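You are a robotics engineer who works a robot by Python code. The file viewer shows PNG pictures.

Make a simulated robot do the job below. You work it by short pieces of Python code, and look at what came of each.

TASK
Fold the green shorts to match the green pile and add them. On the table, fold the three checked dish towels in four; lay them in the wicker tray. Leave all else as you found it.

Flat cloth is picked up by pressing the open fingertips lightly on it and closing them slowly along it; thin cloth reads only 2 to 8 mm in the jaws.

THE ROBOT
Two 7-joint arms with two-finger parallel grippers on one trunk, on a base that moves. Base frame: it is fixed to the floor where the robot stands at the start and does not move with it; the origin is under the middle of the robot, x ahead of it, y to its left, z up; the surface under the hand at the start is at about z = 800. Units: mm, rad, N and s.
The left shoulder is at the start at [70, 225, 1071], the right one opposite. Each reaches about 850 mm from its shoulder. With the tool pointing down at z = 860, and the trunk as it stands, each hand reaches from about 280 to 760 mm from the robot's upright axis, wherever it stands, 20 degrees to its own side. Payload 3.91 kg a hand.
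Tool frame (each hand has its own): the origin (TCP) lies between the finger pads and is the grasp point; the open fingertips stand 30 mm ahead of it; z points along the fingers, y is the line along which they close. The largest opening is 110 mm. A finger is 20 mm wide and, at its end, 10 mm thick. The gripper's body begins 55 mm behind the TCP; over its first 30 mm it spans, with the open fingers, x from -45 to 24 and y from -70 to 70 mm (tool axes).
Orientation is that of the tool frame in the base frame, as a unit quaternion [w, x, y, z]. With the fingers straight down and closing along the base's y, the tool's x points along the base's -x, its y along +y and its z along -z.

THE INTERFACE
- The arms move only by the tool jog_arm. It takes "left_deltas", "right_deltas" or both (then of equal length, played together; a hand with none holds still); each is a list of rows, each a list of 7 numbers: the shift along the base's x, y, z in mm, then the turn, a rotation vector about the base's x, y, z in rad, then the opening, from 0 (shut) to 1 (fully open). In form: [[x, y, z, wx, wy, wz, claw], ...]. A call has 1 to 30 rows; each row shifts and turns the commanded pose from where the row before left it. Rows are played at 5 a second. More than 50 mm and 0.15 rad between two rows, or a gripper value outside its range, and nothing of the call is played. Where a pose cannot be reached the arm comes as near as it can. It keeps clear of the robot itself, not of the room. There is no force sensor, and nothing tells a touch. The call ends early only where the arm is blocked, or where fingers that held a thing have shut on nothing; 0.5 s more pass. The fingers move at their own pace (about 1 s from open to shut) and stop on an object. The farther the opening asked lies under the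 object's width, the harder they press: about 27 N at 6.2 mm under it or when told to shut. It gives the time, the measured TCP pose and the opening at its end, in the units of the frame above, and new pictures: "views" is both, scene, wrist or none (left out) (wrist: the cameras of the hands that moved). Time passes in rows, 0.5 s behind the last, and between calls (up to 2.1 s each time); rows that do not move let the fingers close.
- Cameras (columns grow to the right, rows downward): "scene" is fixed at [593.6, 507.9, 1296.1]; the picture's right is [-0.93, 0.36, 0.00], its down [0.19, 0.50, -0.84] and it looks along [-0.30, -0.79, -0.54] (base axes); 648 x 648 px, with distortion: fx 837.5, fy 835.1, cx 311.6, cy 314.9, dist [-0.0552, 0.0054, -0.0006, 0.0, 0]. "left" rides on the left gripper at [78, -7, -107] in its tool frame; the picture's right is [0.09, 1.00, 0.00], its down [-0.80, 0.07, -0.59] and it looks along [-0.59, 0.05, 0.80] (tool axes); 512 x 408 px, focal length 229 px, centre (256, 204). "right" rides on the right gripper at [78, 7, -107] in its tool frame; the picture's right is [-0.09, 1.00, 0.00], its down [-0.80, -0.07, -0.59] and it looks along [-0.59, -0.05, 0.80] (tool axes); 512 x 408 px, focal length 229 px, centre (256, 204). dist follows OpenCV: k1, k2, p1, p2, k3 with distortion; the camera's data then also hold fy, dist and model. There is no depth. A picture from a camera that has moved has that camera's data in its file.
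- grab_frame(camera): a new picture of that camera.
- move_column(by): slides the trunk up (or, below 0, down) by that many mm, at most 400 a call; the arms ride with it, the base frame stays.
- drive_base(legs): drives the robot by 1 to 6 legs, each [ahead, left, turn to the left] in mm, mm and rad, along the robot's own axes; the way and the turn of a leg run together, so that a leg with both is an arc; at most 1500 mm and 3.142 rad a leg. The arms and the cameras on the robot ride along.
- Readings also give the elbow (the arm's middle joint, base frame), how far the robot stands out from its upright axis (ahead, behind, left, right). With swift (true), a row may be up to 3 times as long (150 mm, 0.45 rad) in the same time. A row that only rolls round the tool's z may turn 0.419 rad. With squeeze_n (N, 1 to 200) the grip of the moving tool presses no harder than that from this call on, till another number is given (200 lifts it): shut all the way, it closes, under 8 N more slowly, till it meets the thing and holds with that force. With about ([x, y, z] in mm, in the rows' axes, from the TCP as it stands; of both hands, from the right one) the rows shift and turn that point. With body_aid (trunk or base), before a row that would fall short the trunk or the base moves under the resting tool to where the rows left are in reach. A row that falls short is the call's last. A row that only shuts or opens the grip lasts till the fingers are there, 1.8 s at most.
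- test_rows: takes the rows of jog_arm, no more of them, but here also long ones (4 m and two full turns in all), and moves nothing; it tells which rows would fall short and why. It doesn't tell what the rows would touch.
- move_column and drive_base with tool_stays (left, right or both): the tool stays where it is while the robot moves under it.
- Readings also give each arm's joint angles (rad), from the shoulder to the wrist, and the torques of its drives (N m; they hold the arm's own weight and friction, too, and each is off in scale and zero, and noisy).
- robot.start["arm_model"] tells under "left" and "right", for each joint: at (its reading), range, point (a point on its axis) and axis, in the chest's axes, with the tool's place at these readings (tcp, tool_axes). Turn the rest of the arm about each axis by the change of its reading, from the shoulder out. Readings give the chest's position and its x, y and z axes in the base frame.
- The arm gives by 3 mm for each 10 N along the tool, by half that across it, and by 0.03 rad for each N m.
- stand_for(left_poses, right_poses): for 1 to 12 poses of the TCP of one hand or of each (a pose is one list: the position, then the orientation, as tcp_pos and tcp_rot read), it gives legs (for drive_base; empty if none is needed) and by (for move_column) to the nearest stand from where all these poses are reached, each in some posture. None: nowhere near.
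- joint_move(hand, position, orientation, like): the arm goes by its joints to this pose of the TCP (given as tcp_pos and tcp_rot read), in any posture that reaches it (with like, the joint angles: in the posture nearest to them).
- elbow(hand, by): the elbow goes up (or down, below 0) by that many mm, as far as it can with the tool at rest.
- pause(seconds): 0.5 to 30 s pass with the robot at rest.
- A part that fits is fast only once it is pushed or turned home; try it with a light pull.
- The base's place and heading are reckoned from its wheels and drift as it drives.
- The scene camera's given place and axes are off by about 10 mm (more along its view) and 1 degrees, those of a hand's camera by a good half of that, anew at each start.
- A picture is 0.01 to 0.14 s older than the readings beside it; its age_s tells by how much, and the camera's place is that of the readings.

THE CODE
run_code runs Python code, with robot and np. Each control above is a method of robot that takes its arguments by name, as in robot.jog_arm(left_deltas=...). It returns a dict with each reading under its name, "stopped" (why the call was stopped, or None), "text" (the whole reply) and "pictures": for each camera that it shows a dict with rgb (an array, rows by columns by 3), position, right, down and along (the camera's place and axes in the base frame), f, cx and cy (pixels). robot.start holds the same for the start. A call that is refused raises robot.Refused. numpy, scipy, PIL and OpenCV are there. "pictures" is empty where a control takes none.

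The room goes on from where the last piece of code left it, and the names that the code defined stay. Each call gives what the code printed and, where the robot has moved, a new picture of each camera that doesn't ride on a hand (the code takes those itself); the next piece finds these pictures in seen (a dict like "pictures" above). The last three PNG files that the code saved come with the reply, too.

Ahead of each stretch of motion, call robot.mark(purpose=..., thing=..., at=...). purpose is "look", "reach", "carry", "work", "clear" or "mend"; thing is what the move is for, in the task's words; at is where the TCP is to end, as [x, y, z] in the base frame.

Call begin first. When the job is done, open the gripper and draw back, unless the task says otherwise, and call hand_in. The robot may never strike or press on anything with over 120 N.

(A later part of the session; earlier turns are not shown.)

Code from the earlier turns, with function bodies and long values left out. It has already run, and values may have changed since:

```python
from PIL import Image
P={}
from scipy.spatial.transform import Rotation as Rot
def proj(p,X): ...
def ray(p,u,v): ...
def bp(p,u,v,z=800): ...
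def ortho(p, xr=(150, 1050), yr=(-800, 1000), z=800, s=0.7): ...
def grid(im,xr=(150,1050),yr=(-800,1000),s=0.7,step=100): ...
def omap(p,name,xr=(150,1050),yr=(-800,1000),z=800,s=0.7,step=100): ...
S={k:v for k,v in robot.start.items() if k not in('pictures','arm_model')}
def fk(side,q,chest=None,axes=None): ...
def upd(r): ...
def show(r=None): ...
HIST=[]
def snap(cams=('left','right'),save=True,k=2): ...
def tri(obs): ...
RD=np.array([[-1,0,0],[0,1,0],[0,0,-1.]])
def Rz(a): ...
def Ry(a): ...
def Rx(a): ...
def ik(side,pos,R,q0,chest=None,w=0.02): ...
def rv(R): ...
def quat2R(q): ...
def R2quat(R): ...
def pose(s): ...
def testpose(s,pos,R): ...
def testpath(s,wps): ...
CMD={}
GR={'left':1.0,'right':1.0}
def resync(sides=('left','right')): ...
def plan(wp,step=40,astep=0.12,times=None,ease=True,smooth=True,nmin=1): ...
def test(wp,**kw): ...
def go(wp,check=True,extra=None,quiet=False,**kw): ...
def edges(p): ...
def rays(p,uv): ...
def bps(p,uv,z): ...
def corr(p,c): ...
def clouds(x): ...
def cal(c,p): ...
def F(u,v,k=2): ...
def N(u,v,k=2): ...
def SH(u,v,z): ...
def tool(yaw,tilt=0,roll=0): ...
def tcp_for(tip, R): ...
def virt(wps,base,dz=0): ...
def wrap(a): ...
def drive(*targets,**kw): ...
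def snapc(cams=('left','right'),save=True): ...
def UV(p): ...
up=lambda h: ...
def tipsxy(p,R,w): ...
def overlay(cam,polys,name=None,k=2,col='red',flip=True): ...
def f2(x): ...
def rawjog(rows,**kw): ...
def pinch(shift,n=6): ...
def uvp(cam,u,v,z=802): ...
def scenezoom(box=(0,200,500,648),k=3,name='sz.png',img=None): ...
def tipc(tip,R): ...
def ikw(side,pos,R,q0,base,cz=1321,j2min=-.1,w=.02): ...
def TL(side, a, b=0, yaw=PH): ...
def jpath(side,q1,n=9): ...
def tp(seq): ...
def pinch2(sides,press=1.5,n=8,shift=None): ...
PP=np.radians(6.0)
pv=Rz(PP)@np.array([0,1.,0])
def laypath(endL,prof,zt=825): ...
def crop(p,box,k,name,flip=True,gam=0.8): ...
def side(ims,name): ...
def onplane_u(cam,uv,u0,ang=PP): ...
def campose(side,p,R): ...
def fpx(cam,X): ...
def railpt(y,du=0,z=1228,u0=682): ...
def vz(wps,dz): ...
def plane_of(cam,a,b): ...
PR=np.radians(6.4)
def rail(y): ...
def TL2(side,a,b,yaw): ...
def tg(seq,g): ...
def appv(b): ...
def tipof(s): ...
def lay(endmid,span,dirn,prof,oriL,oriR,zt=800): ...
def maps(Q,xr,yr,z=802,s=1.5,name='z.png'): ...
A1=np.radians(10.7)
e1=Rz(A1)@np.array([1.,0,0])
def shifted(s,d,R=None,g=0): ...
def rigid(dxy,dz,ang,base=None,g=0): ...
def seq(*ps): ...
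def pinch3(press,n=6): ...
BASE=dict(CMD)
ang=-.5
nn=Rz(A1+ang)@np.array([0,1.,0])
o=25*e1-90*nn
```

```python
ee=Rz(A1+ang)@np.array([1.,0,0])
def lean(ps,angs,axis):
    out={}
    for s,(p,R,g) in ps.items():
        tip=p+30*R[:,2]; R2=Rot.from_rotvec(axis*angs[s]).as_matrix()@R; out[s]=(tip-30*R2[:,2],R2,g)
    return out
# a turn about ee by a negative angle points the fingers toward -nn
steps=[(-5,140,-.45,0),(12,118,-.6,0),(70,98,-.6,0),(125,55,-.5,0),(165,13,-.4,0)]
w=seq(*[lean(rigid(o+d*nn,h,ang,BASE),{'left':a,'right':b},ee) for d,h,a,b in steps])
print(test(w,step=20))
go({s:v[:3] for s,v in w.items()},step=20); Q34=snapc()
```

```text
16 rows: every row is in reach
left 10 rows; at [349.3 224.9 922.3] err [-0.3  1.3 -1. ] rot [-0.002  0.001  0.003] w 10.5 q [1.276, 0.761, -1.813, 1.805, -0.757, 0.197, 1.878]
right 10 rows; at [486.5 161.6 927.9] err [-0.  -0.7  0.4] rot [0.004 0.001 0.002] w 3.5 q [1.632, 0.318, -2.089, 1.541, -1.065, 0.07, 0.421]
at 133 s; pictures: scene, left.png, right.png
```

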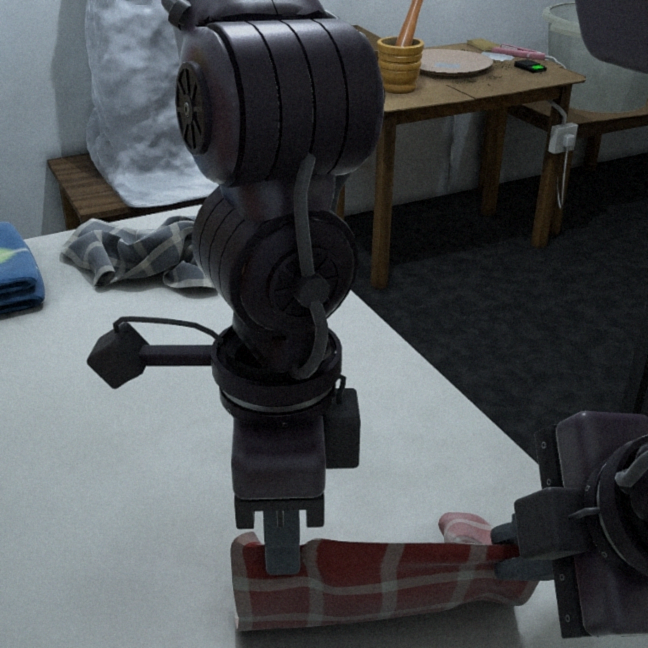

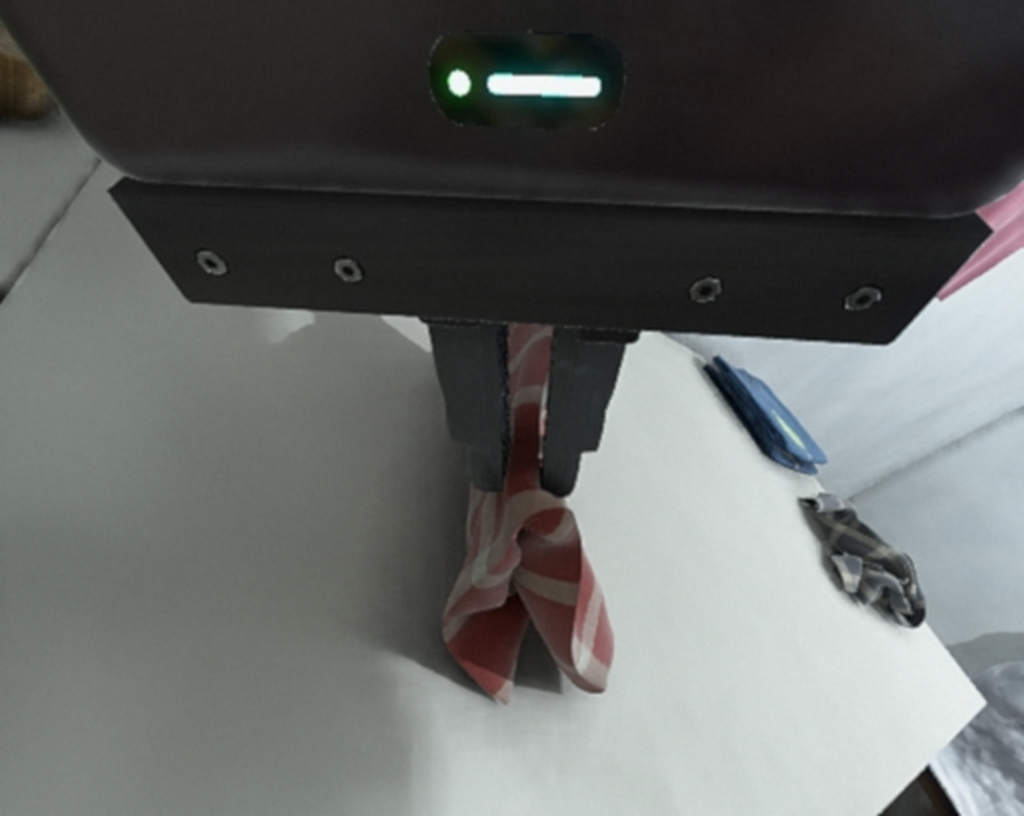

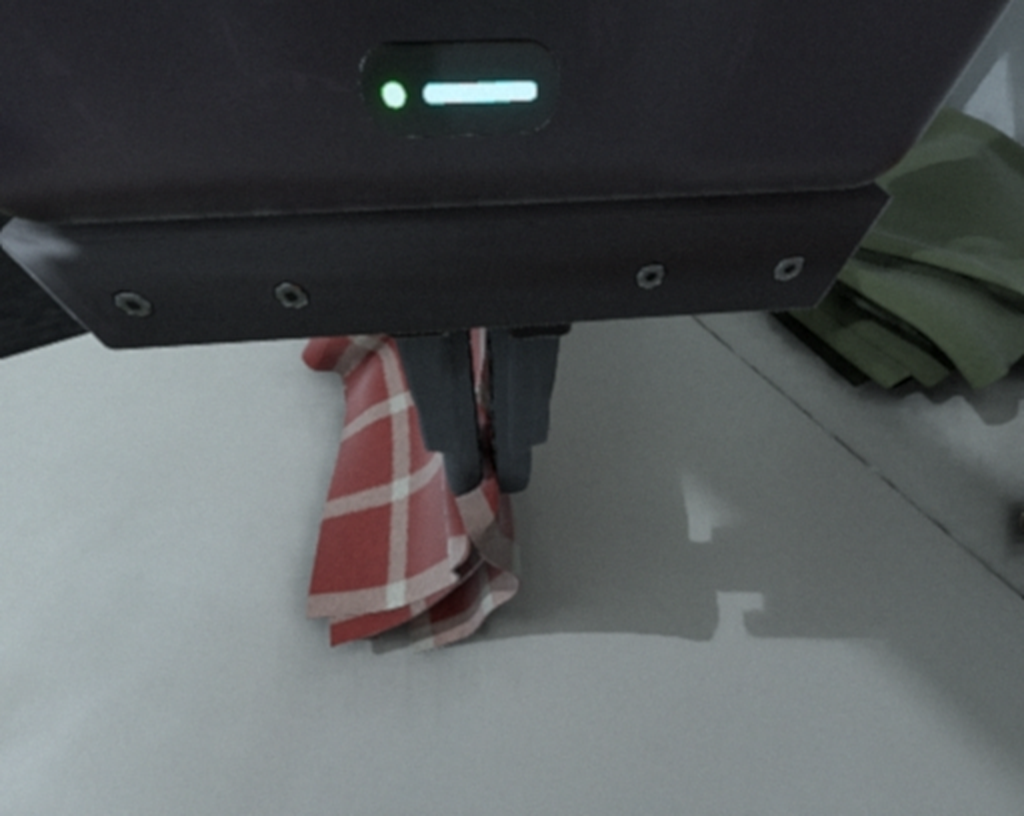

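```python
go({s:v[3:] for s,v in w.items()},step=20)
g=28/110
robot.mark(purpose='clear',thing='the red checked dish towel',at=[370,290,930])
rawjog({s:[[0,0,0,0,0,0,g]] for s in('left','right')})
pl,Rl=CMD['left'];pr,Rr=CMD['right']
w2={'left':[(pl+22*nn+up(8),Rl,g),(pl+25*nn-15*ee+up(60),Rl,.4),([335,290,950],tool(A1+ang-.7,.25),.45)],
    'right':[(pr+20*nn+up(8),Rr,g),(pr+10*nn+up(60),Rr,.4),([520,60,985],Rz(-.8)@Rr,.45)]}
print(test(w2,step=30)); go(w2,step=30); Q35=snapc(('left','right','scene'),save=False); maps(Q35,(230,630),(20,400),z=804,s=1.4)
```

```text
left 8 rows; at [376.9 310.2 839.9] err [-0.4  1.  -1.1] rot [ 0.002 -0.    -0.004] w 10.5 q [1.246, 0.689, -1.923, 1.517, -0.696, 0.159, 1.656]
right 8 rows; at [516.1 252.3 844.4] err [ 0.3 -0.4  1.9] rot [0.004 0.001 0.002] w 3.8 q [1.386, -0.096, -2.178, 0.819, -0.993, 0.243, 0.237]
left at [377.2 309.8 840.3] err [-0.1  0.6 -0.7] w 27.5 stopped None
right at [515.9 251.9 843.1] err [ 0.1 -0.8  0.6] w 27.8 stopped None
11 rows: every row is in reach
left 11 rows; at [335.1 289.8 949.5] err [ 0.1 -0.2 -0.5] rot [ 0.002 -0.001  0.006] w 47.5 q [1.592, 0.757, -2.002, 2.0, -0.939, -0.094, 1.286]
right 11 rows; at [520.2  58.7 985.1] err [ 0.2 -1.3  0.1] rot [ 0.004 -0.005  0.001] w 47.8 q [1.667, 0.721, -1.927, 1.78, -1.264, 0.003, 1.044]
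at 140 s; pictures: scene, z.png
```

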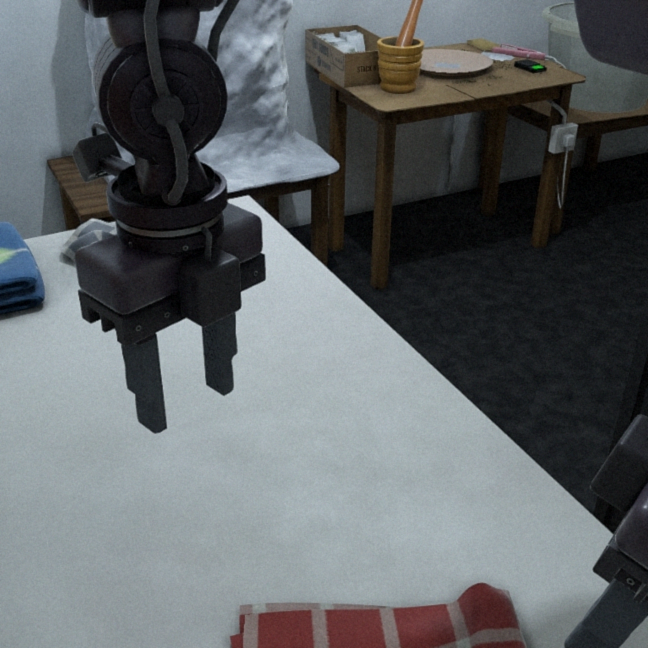

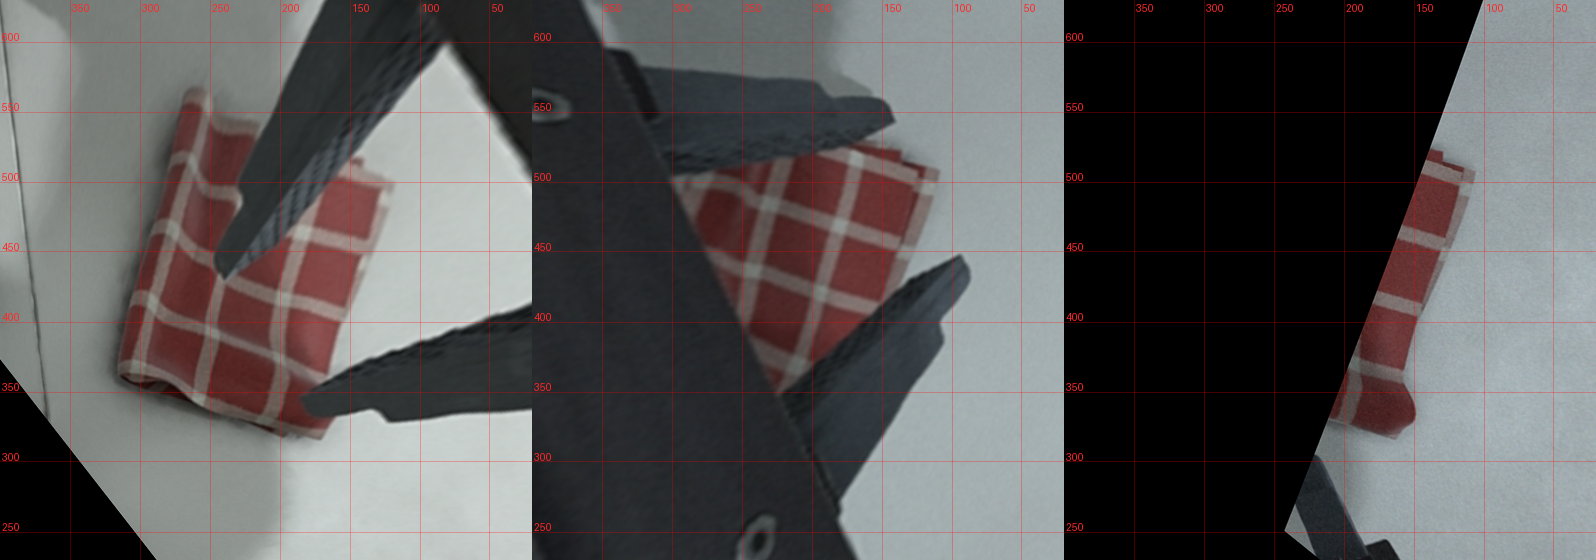

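```python
crop(P['left'],(250,300,750,780),2,'z.png')
# tray in the present frame
TR=np.array([655,607,805.]); 
A2=np.radians(-16.5); e2=Rz(A2)@np.array([1.,0,0]); n2=Rz(A2)@np.array([0,1.,0])
gp=np.array([339,245,0])+36*e2
def traypath(tilt,zt,yc,az=PP,L=165,roll=(.6,.35)):
    # cloth trails toward +v from the grip; grip ends at yc-100+36
    out=[]
    end=np.array([TR[0],TR[1],zt])+pv*(yc-TR[1]-100+38)
    for d,h,t in [(L+15,L+45,1),(L+8,L+2,1),(L-35,L-22,.85),(65,75,.45),(0,14,0)]:
        R=Rz(az)@Rx(roll[1]+(roll[0]-roll[1])*t)@Ry(-tilt)@RD
        out.append((end+d*pv+up(h),R))
    return out
for tilt in [.45,.6]:
  Rg=tool(A2-np.pi/2,tilt)
  pre=[(tcp_for(gp+up(850),Rg),Rg,.45),(tcp_for(gp+up(803),Rg),Rg,.45),(tcp_for(gp+up(1010)+90*e2,Rg),Rg,0)]
  for Bp in [(20,20,.45),(20,30,.25),(20,30,.1),(20,30,0)]:
    for dz in [0,-100]:
      print(tilt,Bp,dz,test({'left':pre+virt(tg(traypath(tilt,806,600),0),Bp,dz)})[:150])
```

```text
0.45 (20, 20, 0.45) 0 46 rows: left hand would fall short: row 17, 18, 19, 20, 21, 22, 23 (row 17: joint 3 at its end (1 is at the shoulder); short by 16.0 mm and 0.052 rad
0.45 (20, 20, 0.45) -100 44 rows: left hand would fall short: row 17, 18, 19, 20, 21, 22 (row 17: joint 3 at its end (1 is at the shoulder); short by 34.0 mm and 0.192 rad; an
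0.45 (20, 30, 0.25) 0 48 rows: every row is in reach
0.45 (20, 30, 0.25) -100 47 rows: every row is in reach
0.45 (20, 30, 0.1) 0 50 rows: every row is in reach
0.45 (20, 30, 0.1) -100 48 rows: every row is in reach
0.45 (20, 30, 0) 0 51 rows: every row is in reach
0.45 (20, 30, 0) -100 49 rows: every row is in reach
0.6 (20, 20, 0.45) 0 46 rows: left hand would fall short: row 18, 19, 20, 21, 22, 23 (row 18: joint 3 at its end (1 is at the shoulder); short by 10.0 mm and 0.052 rad; th
0.6 (20, 20, 0.45) -100 44 rows: every row is in reach
0.6 (20, 30, 0.25) 0 49 rows: every row is in reach
0.6 (20, 30, 0.25) -100 47 rows: every row is in reach
0.6 (20, 30, 0.1) 0 50 rows: every row is in reach
0.6 (20, 30, 0.1) -100 48 rows: every row is in reach
0.6 (20, 30, 0) 0 51 rows: every row is in reach
0.6 (20, 30, 0) -100 49 rows: every row is in reach
at 140 s; pictures: scene, z.png
```

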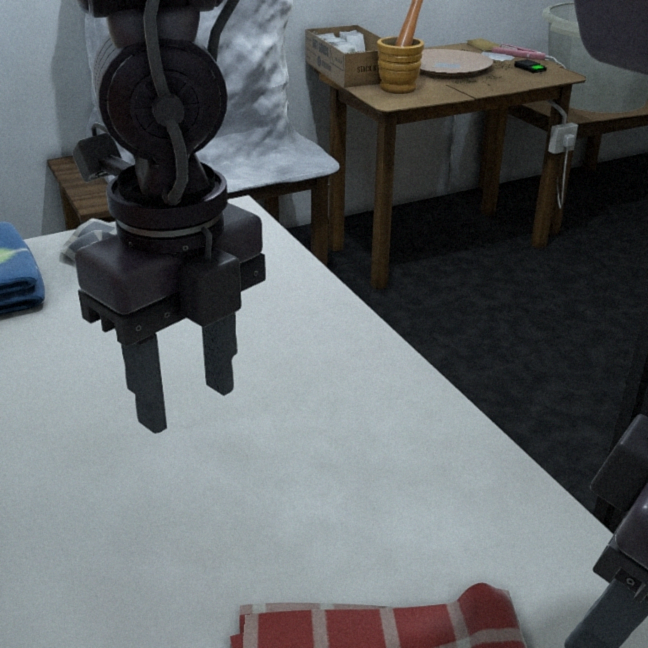

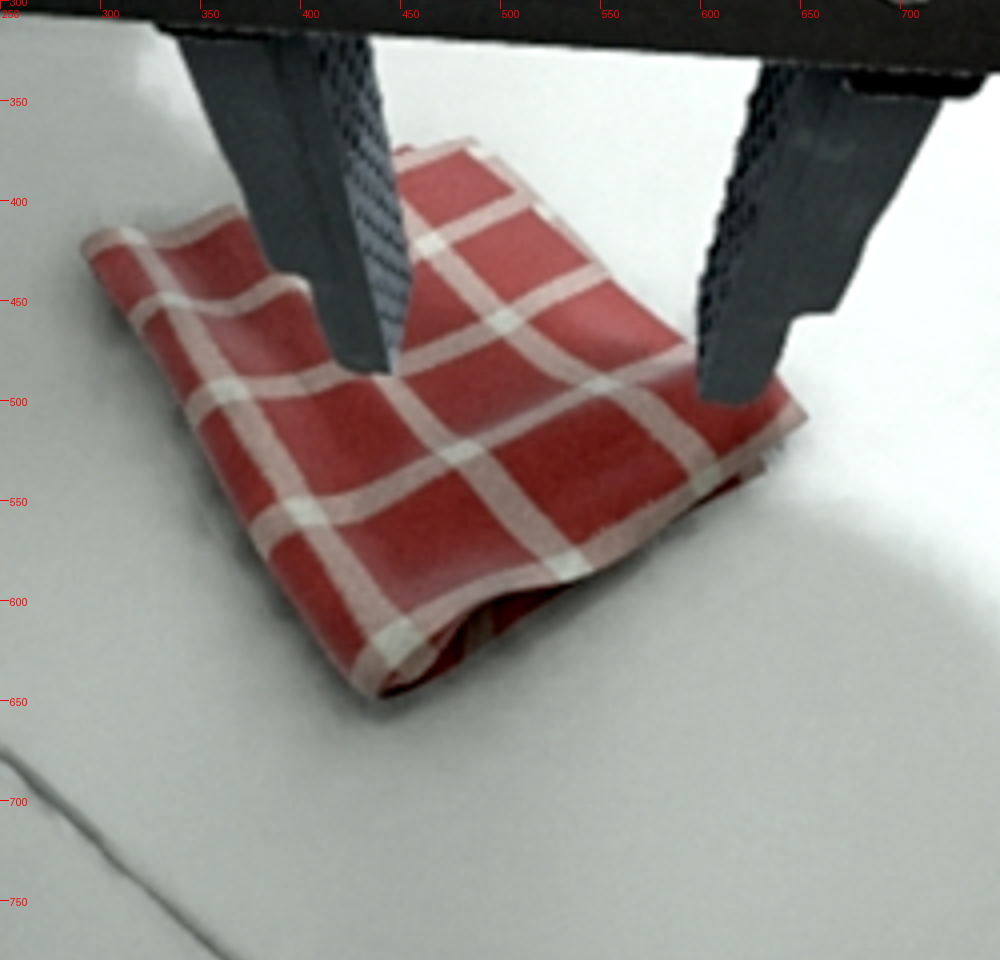

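```python
tilt=.45; Rg=tool(A2-np.pi/2,tilt); g=52/110
gp=np.array([339,245,0])+37*e2
robot.mark(purpose='reach',thing='the red checked dish towel',at=tcp_for(gp+up(803),Rg).tolist())
go({'left':[(tcp_for(gp+up(845),Rg),Rg,g),(tcp_for(gp+up(802),Rg),Rg,g)]},times=[5.5,3]); Q36=snapc(('left',))
```

```text
left 11 rows; at [375.3 237.8 834.6] err [-0.3 -0.6  1.2] rot [-0.003 -0.001  0.003] w 50.5 q [1.389, 0.337, -2.157, 1.384, -0.745, 0.365, 0.365]
at 143 s; pictures: scene, left.png
```

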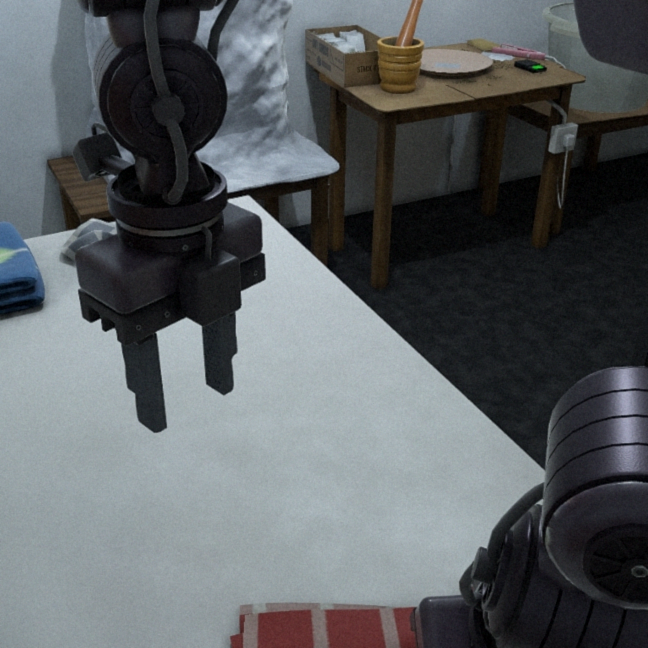

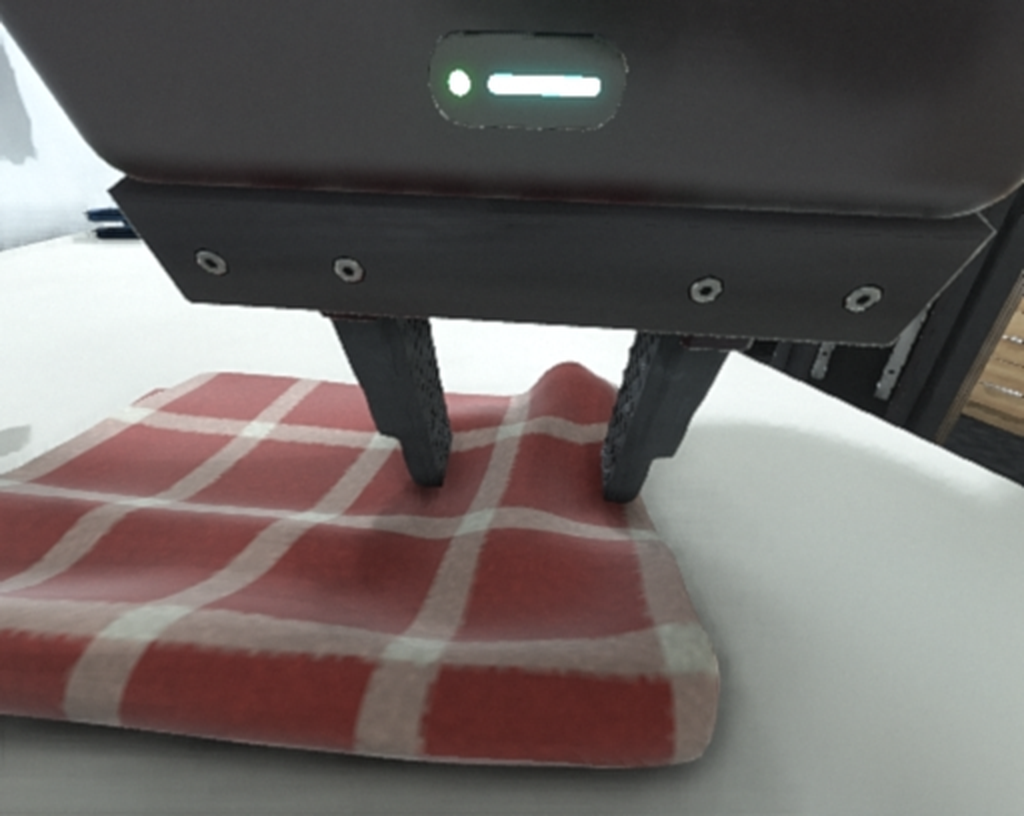

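```python
pinch3({'left':2.5})
robot.mark(purpose='carry',thing='the red checked dish towel',at=[655,530,845])
p0,R0=CMD['left']
go({'left':[(p0+up(75)+12*e2,R0,0),(p0+up(205)+70*e2+50*n2,Rz(.5)@R0,0)]},step=25); Q37=snapc(('left','right'))
```

```text
left at [376.4 237.6 834.2] err [ 0.8 -0.8  3.3] w 7.5 stopped None
left 11 rows; at [ 456.6  266.5 1035.6] err [-0.3  0.1 -0.3] rot [-0.002  0.003 -0.002] w 5.8 q [1.691, 0.518, -1.883, 1.578, -0.967, 0.398, 0.902]
at 149 s; pictures: scene, left.png, right.png
```

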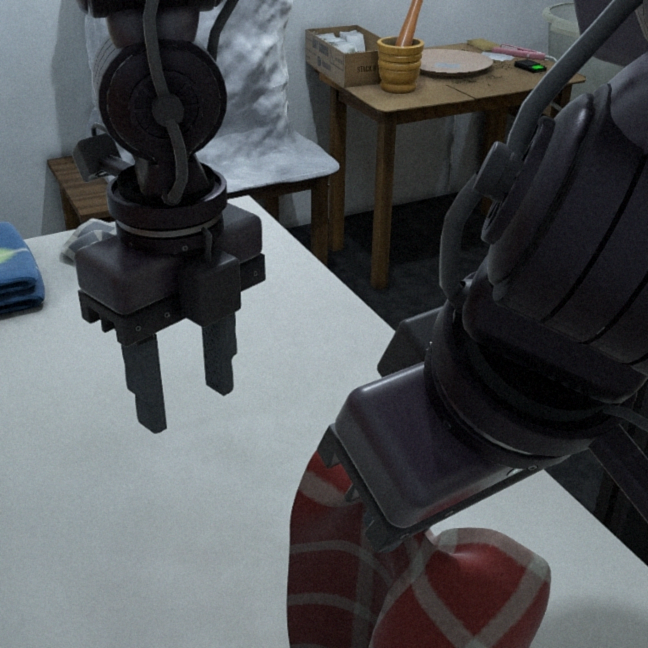

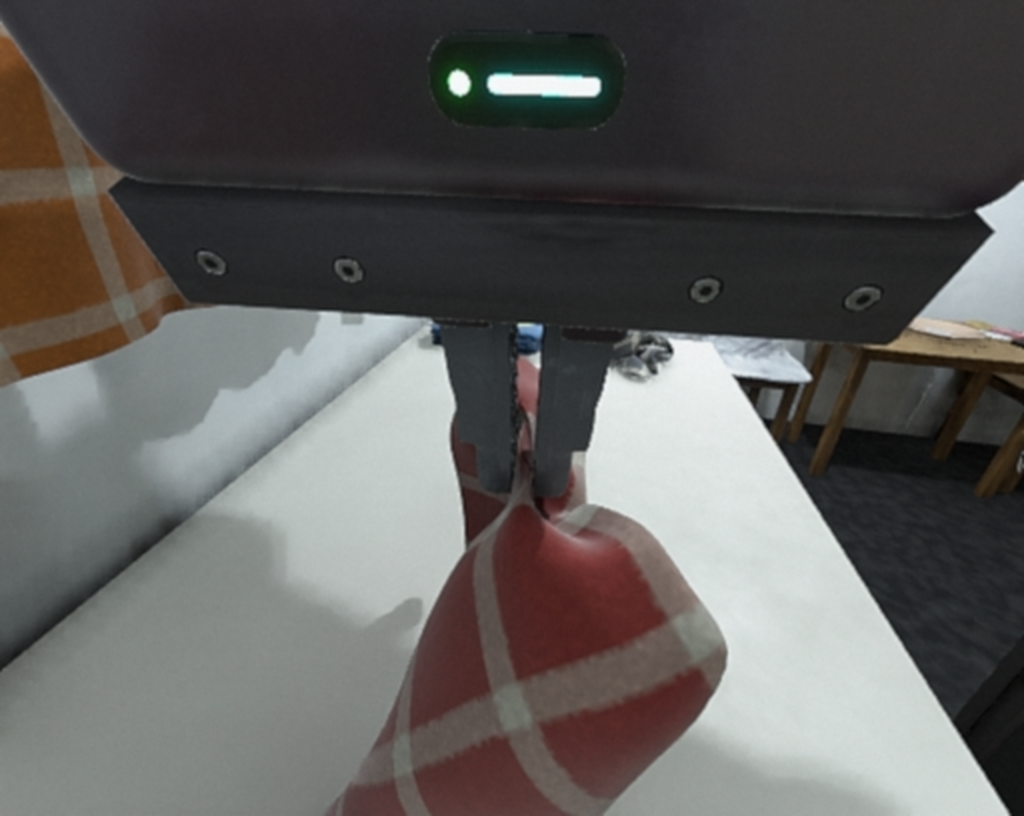

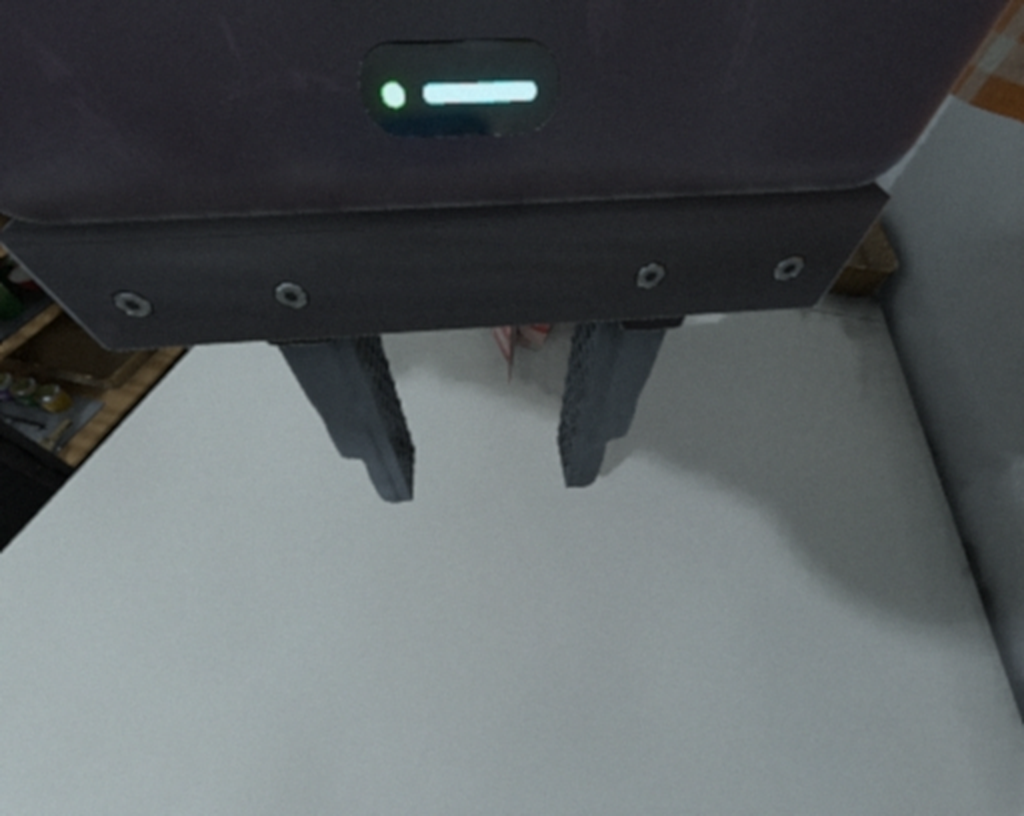

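```python
drive((20,30,.25))
tp_=traypath(tilt,806,600)
RRo=TL2('right',.45,.35,PR)
wp={'left':[(tipc([545,470,1030],tool(-.35,tilt)),tool(-.35,tilt),0),(tipc(tp_[0][0]+up(8),tp_[0][1]),tp_[0][1],0)],
    'right':[([515,20,1020],TL2('right',.25,.2,PR+.2),.4),([520,140,1050],RRo,.35)]}
print(test(wp,step=28)); go(wp,step=28); Q38=snapc(); print(S['left_elbow'])
```

```text
base [18.5   30.8    0.246] stopped None t 150.9 L [497.7, 180.4, 1034.6] R [517.4, -35.7, 985.0] 5.8 47.8
21 rows: every row is in reach
left 21 rows; at [ 634.6  704.3 1045.2] err [ 2.6  3.4 -1.1] rot [-0.     0.002  0.001] w 3.5 q [1.515, 0.454, -1.993, 0.36, -0.801, -0.105, 1.335]
right 21 rows; at [ 519.4  140.  1050.1] err [-0.6 -0.   0.1] rot [-0.004  0.001  0.   ] w 38.8 q [1.599, 0.634, -1.752, 1.894, -0.885, -0.257, 1.23]
[271.0, 443.0, 1299.0]
at 159 s; pictures: scene, left.png, right.png
```

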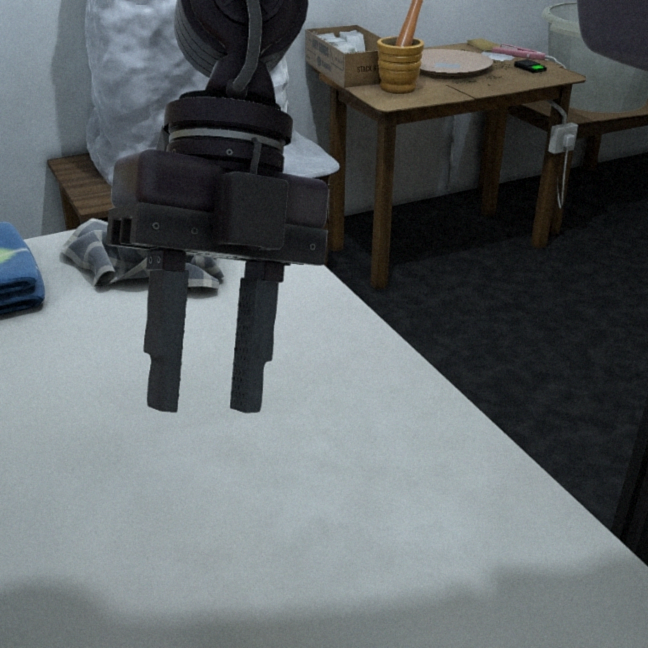

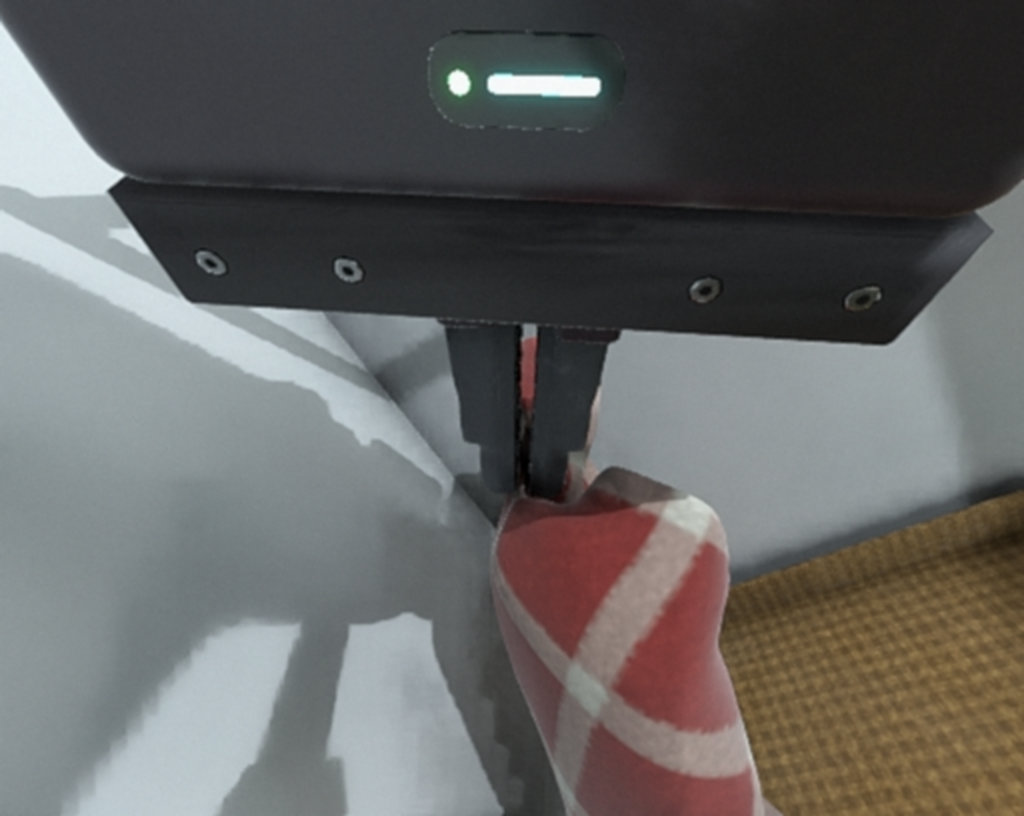

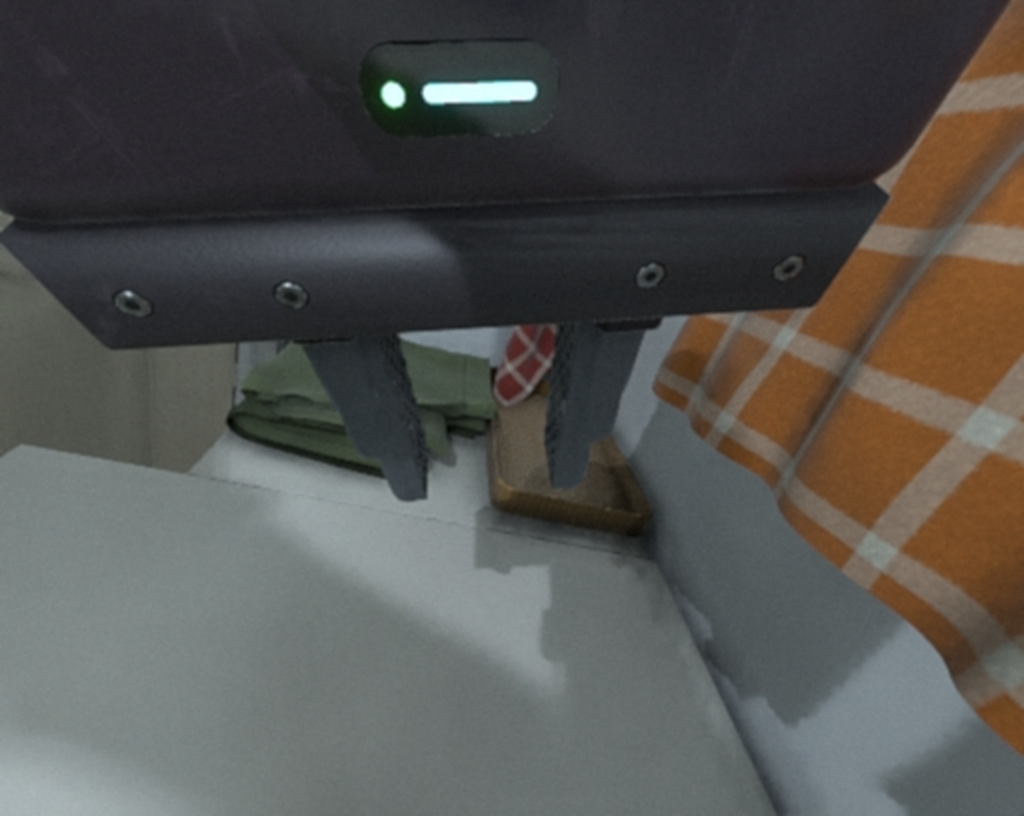

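```python
crop(P['right'],(440,300,680,560),5,'z.png')
R_=Q38['right']
for uv in [(497,403),(512,407),(550,365)]:
    d=ray(R_,*F(*uv)); c=R_['position']; print(uv,[(c+d*(y-c[1])/d[1]).round(0) for y in (660,700)])
print('tray NR',bp(R_,*F(497,485),z=830),'FR',bp(R_,*F(650,512),z=830))
Image.fromarray(HIST[-2][2]['rgb'][::-1,::-1]).resize((1024,816)).save('z2.png')
```

```text
(497, 403) [array([571., 660., 813.]), array([574., 700., 795.])]
(512, 407) [array([595., 660., 814.]), array([600., 700., 795.])]
(550, 365) [array([627., 660., 897.]), array([634., 700., 883.])]
tray NR [577.646 425.968 830.   ] FR [762.777 455.119 830.   ]
at 159 s; pictures: z.png, z2.png
```

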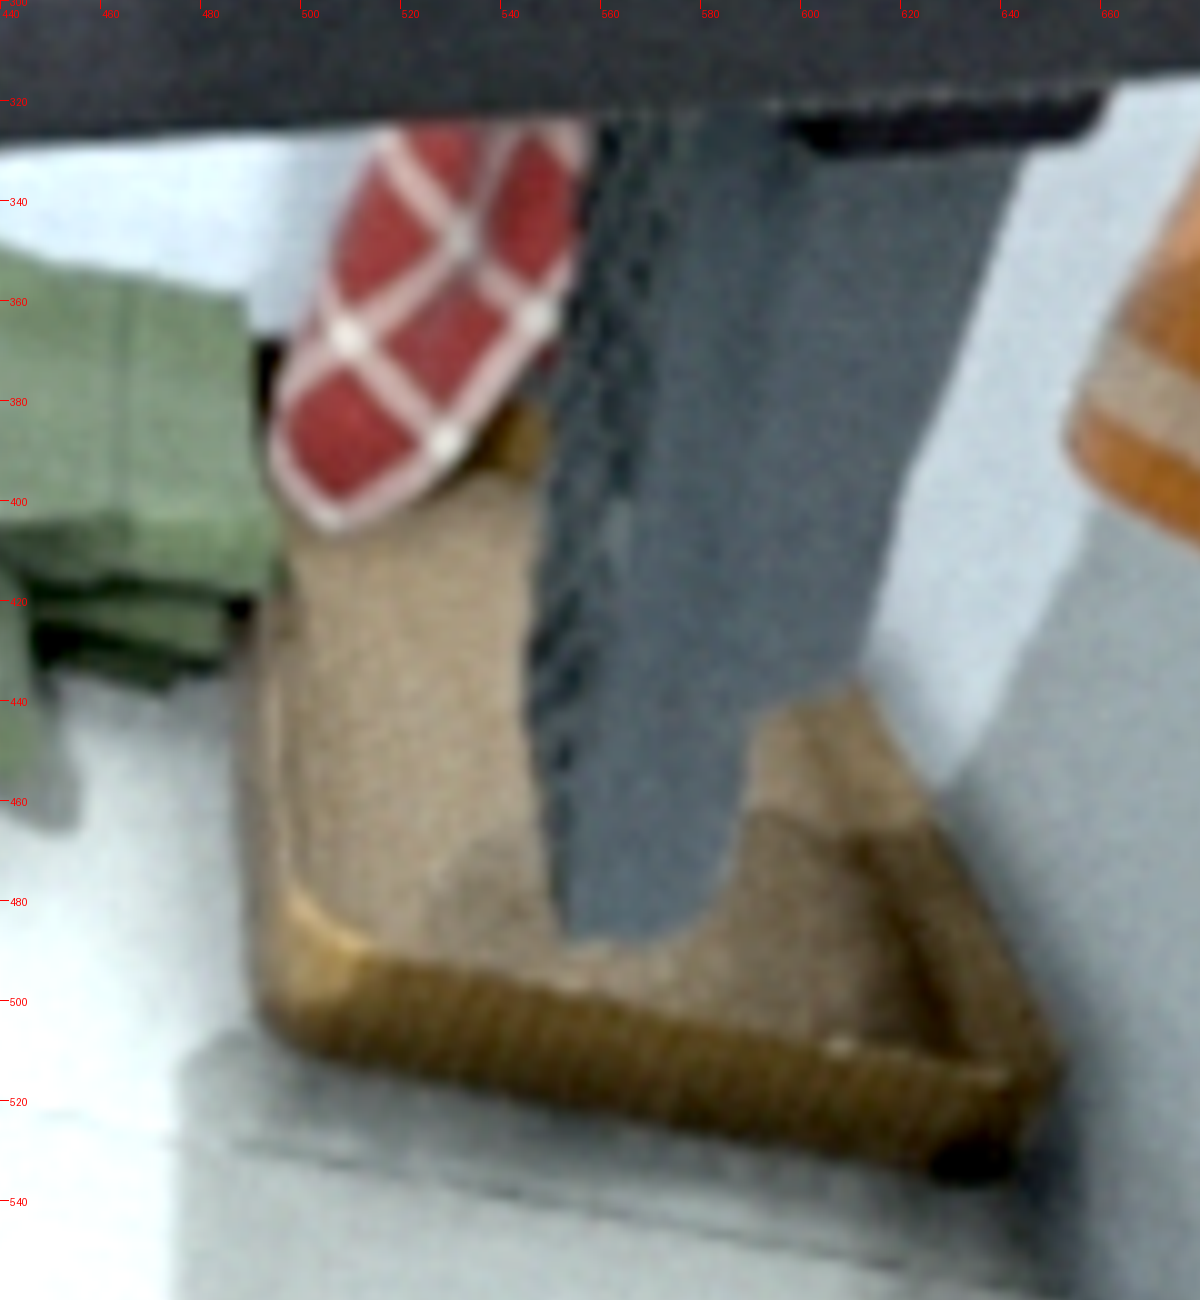

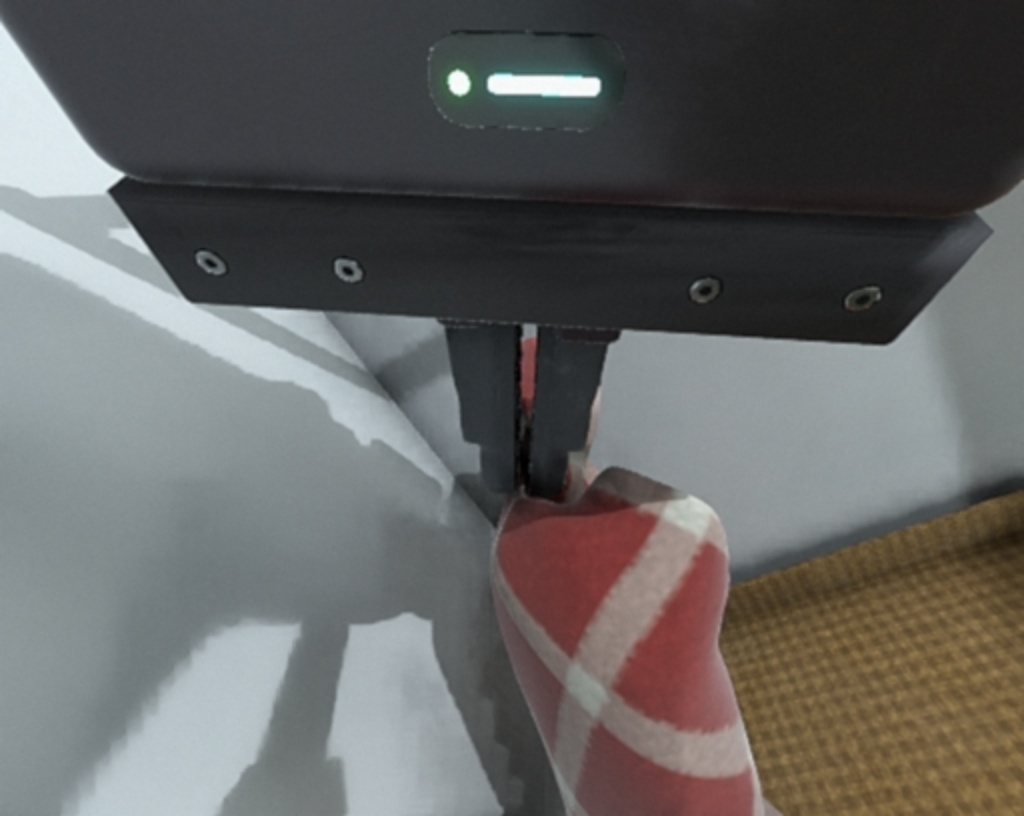

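```python
robot.mark(purpose='mend',thing='the red checked dish towel',at=[500,215,1190])
Rh=tool(.5,.5)
wp={'left':[(tipc([600,660,1085],Rz(PP)@Rx(.45)@Ry(-.45)@RD),Rz(PP)@Rx(.45)@Ry(-.45)@RD,0),(tipc([520,440,1140],tool(.35,.5)),tool(.35,.5),0),(tipc([505,230,1160],Rh),Rh,0)],
    'right':[([480,70,1030],TL2('right',.35,.45,PR-.2),.4),([420,10,1000],tool(1.0,.75),.45),([385,20,985],tool(.9,.95),.45)]}
print(test(wp,step=30))
```

```text
20 rows: left hand would fall short: row 17, 18, 19, 20 (row 17: joint 5, 7 at its end (1 is at the shoulder); short by 9.0 mm and 0.017 rad; another posture of the arm reaches the last pose; with body_aid the robot looks for a place from which the rows are in reach)
at 159 s; pictures: scene
```

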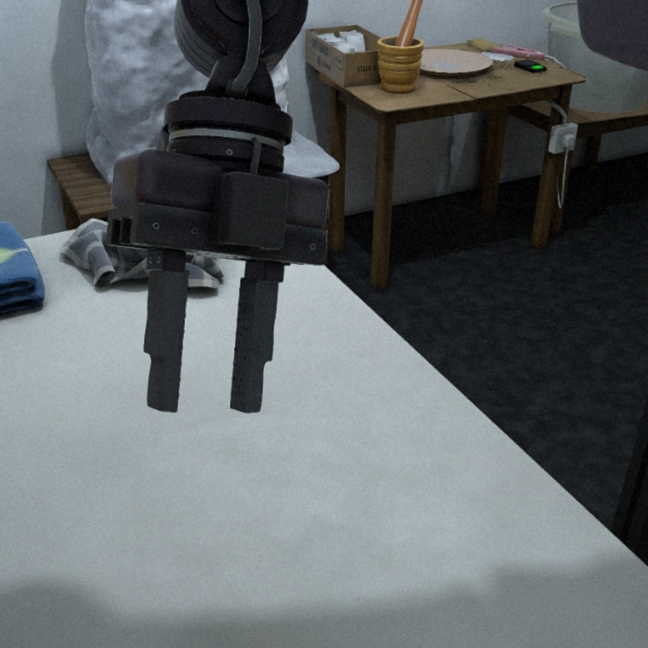

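```python
Rm=Rz(PP)@Rx(.45)@Ry(-.45)@RD
for tip,yaw,tl in [([520,130,1140],.3,.6),([530,130,1140],.2,.7),([540,200,1140],.4,.7),([540,260,1140],.55,.7),([520,300,1130],.7,.7),([500,300,1130],.8,.8)]:
    Rh=tool(yaw,tl); a=Rz(yaw)@np.array([1.,0,0]); cpos=np.array(tip)-50*a-up(205); Rr=tool(yaw+.1,1.2)
    wp={'left':tg([([600,660,1085],Rm),([530,450,1130],tool(yaw*.6,tl)),(tip,Rh),(tip,Rh)],0),
        'right':tg([([490,80,1020],TL2('right',.35,.45,PR-.2)),([450,30,990],tool(1.0,.75)),(cpos-90*a+up(30),tool(yaw+.1,.95)),(cpos,Rr)],.45)}
    print(tip,yaw,tl,test(wp,step=30)[:330])
```

```text
[520, 130, 1140] 0.3 0.6 26 rows: left hand would fall short: row 18, 19, 20, 21, 22 (row 18: joint 5, 7 at its end (1 is at the shoulder); short by 13.0 mm and 0.017 rad; the last pose is in reach with the trunk moved by -100.0 mm; with body_aid the robot looks for a place from which the rows are in reach)
[530, 130, 1140] 0.2 0.7 26 rows: left hand would fall short: row 19, 20, 21, 22 (row 19: joint 5, 7 at its end (1 is at the shoulder); short by 11.0 mm and 0.017 rad; the last pose is in reach with the trunk moved by -100.0 mm; with body_aid the robot looks for a place from which the rows are in reach)
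[540, 200, 1140] 0.4 0.7 24 rows: left hand would fall short: row 17, 18, 19, 20 (row 17: joint 5, 7 at its end (1 is at the shoulder); short by 13.0 mm and 0.017 rad; another posture of the arm reaches the last pose; with body_aid the robot looks for a place from which the rows are in reach)
[540, 260, 1140] 0.55 0.7 22 rows: left hand would fall short: row 16, 17, 18 (row 16: joint 5, 7 at its end (1 is at the shoulder); short by 30.0 mm and 0.035 rad; another posture of the arm reaches the last pose; with body_aid the robot looks for a place from which the rows are in reach)
[520, 300, 1130] 0.7 0.7 21 rows: left hand would fall short: row 14, 15, 16, 17 (row 14: joint 5, 7 at its end (1 is at the shoulder); short by 11.0 mm and 0.017 rad; another posture of the arm reaches the last pose; with body_aid the robot looks for a place from which the rows are in reach)
[500, 300, 1130] 0.8 0.8 21 rows: every row is in reach
at 159 s; pictures: scene
```

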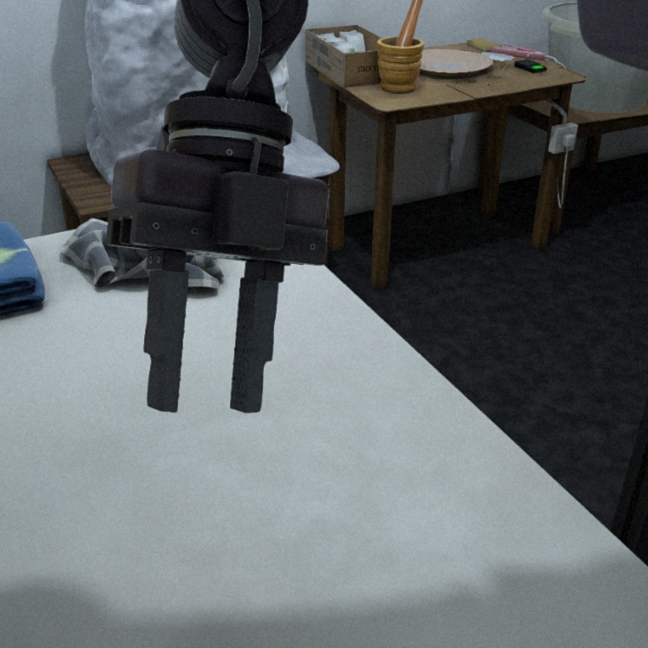

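```python
tip,yaw,tl=[500,300,1130],.8,.8
Rh=tool(yaw,tl); a=Rz(yaw)@np.array([1.,0,0]); cpos=np.array(tip)-50*a-up(205)
wp={'left':tg([([600,660,1085],Rm),([530,450,1130],tool(yaw*.6,tl)),(tip,Rh)],0),
    'right':tg([([490,80,1020],TL2('right',.35,.45,PR-.2)),([440,60,980],tool(1.1,.7)),(cpos-125*a+up(25),tool(yaw+.1,.85))],.45)}
print(test(wp,step=30)); go(wp,step=30); Q39=snapc(); print(S['left_elbow'],S['right_elbow'])
```

```text
17 rows: every row is in reach
left 17 rows; at [ 485.4  285.9 1151. ] err [0.4 1.3 0.1] rot [ 0.001  0.004 -0.   ] w 3.5 q [0.653, 0.454, -0.805, 2.105, 0.002, -2.016, 1.234]
right 17 rows; at [364.2 157.9 969.9] err [0.1 1.1 0.1] rot [-0.002  0.002 -0.001] w 47.8 q [1.103, 0.634, -1.969, 2.197, 0.073, -1.035, 1.379]
[175.0, 422.0, 1112.0] [396.0, -276.0, 1202.0]
at 167 s; pictures: scene, left.png, right.png
```

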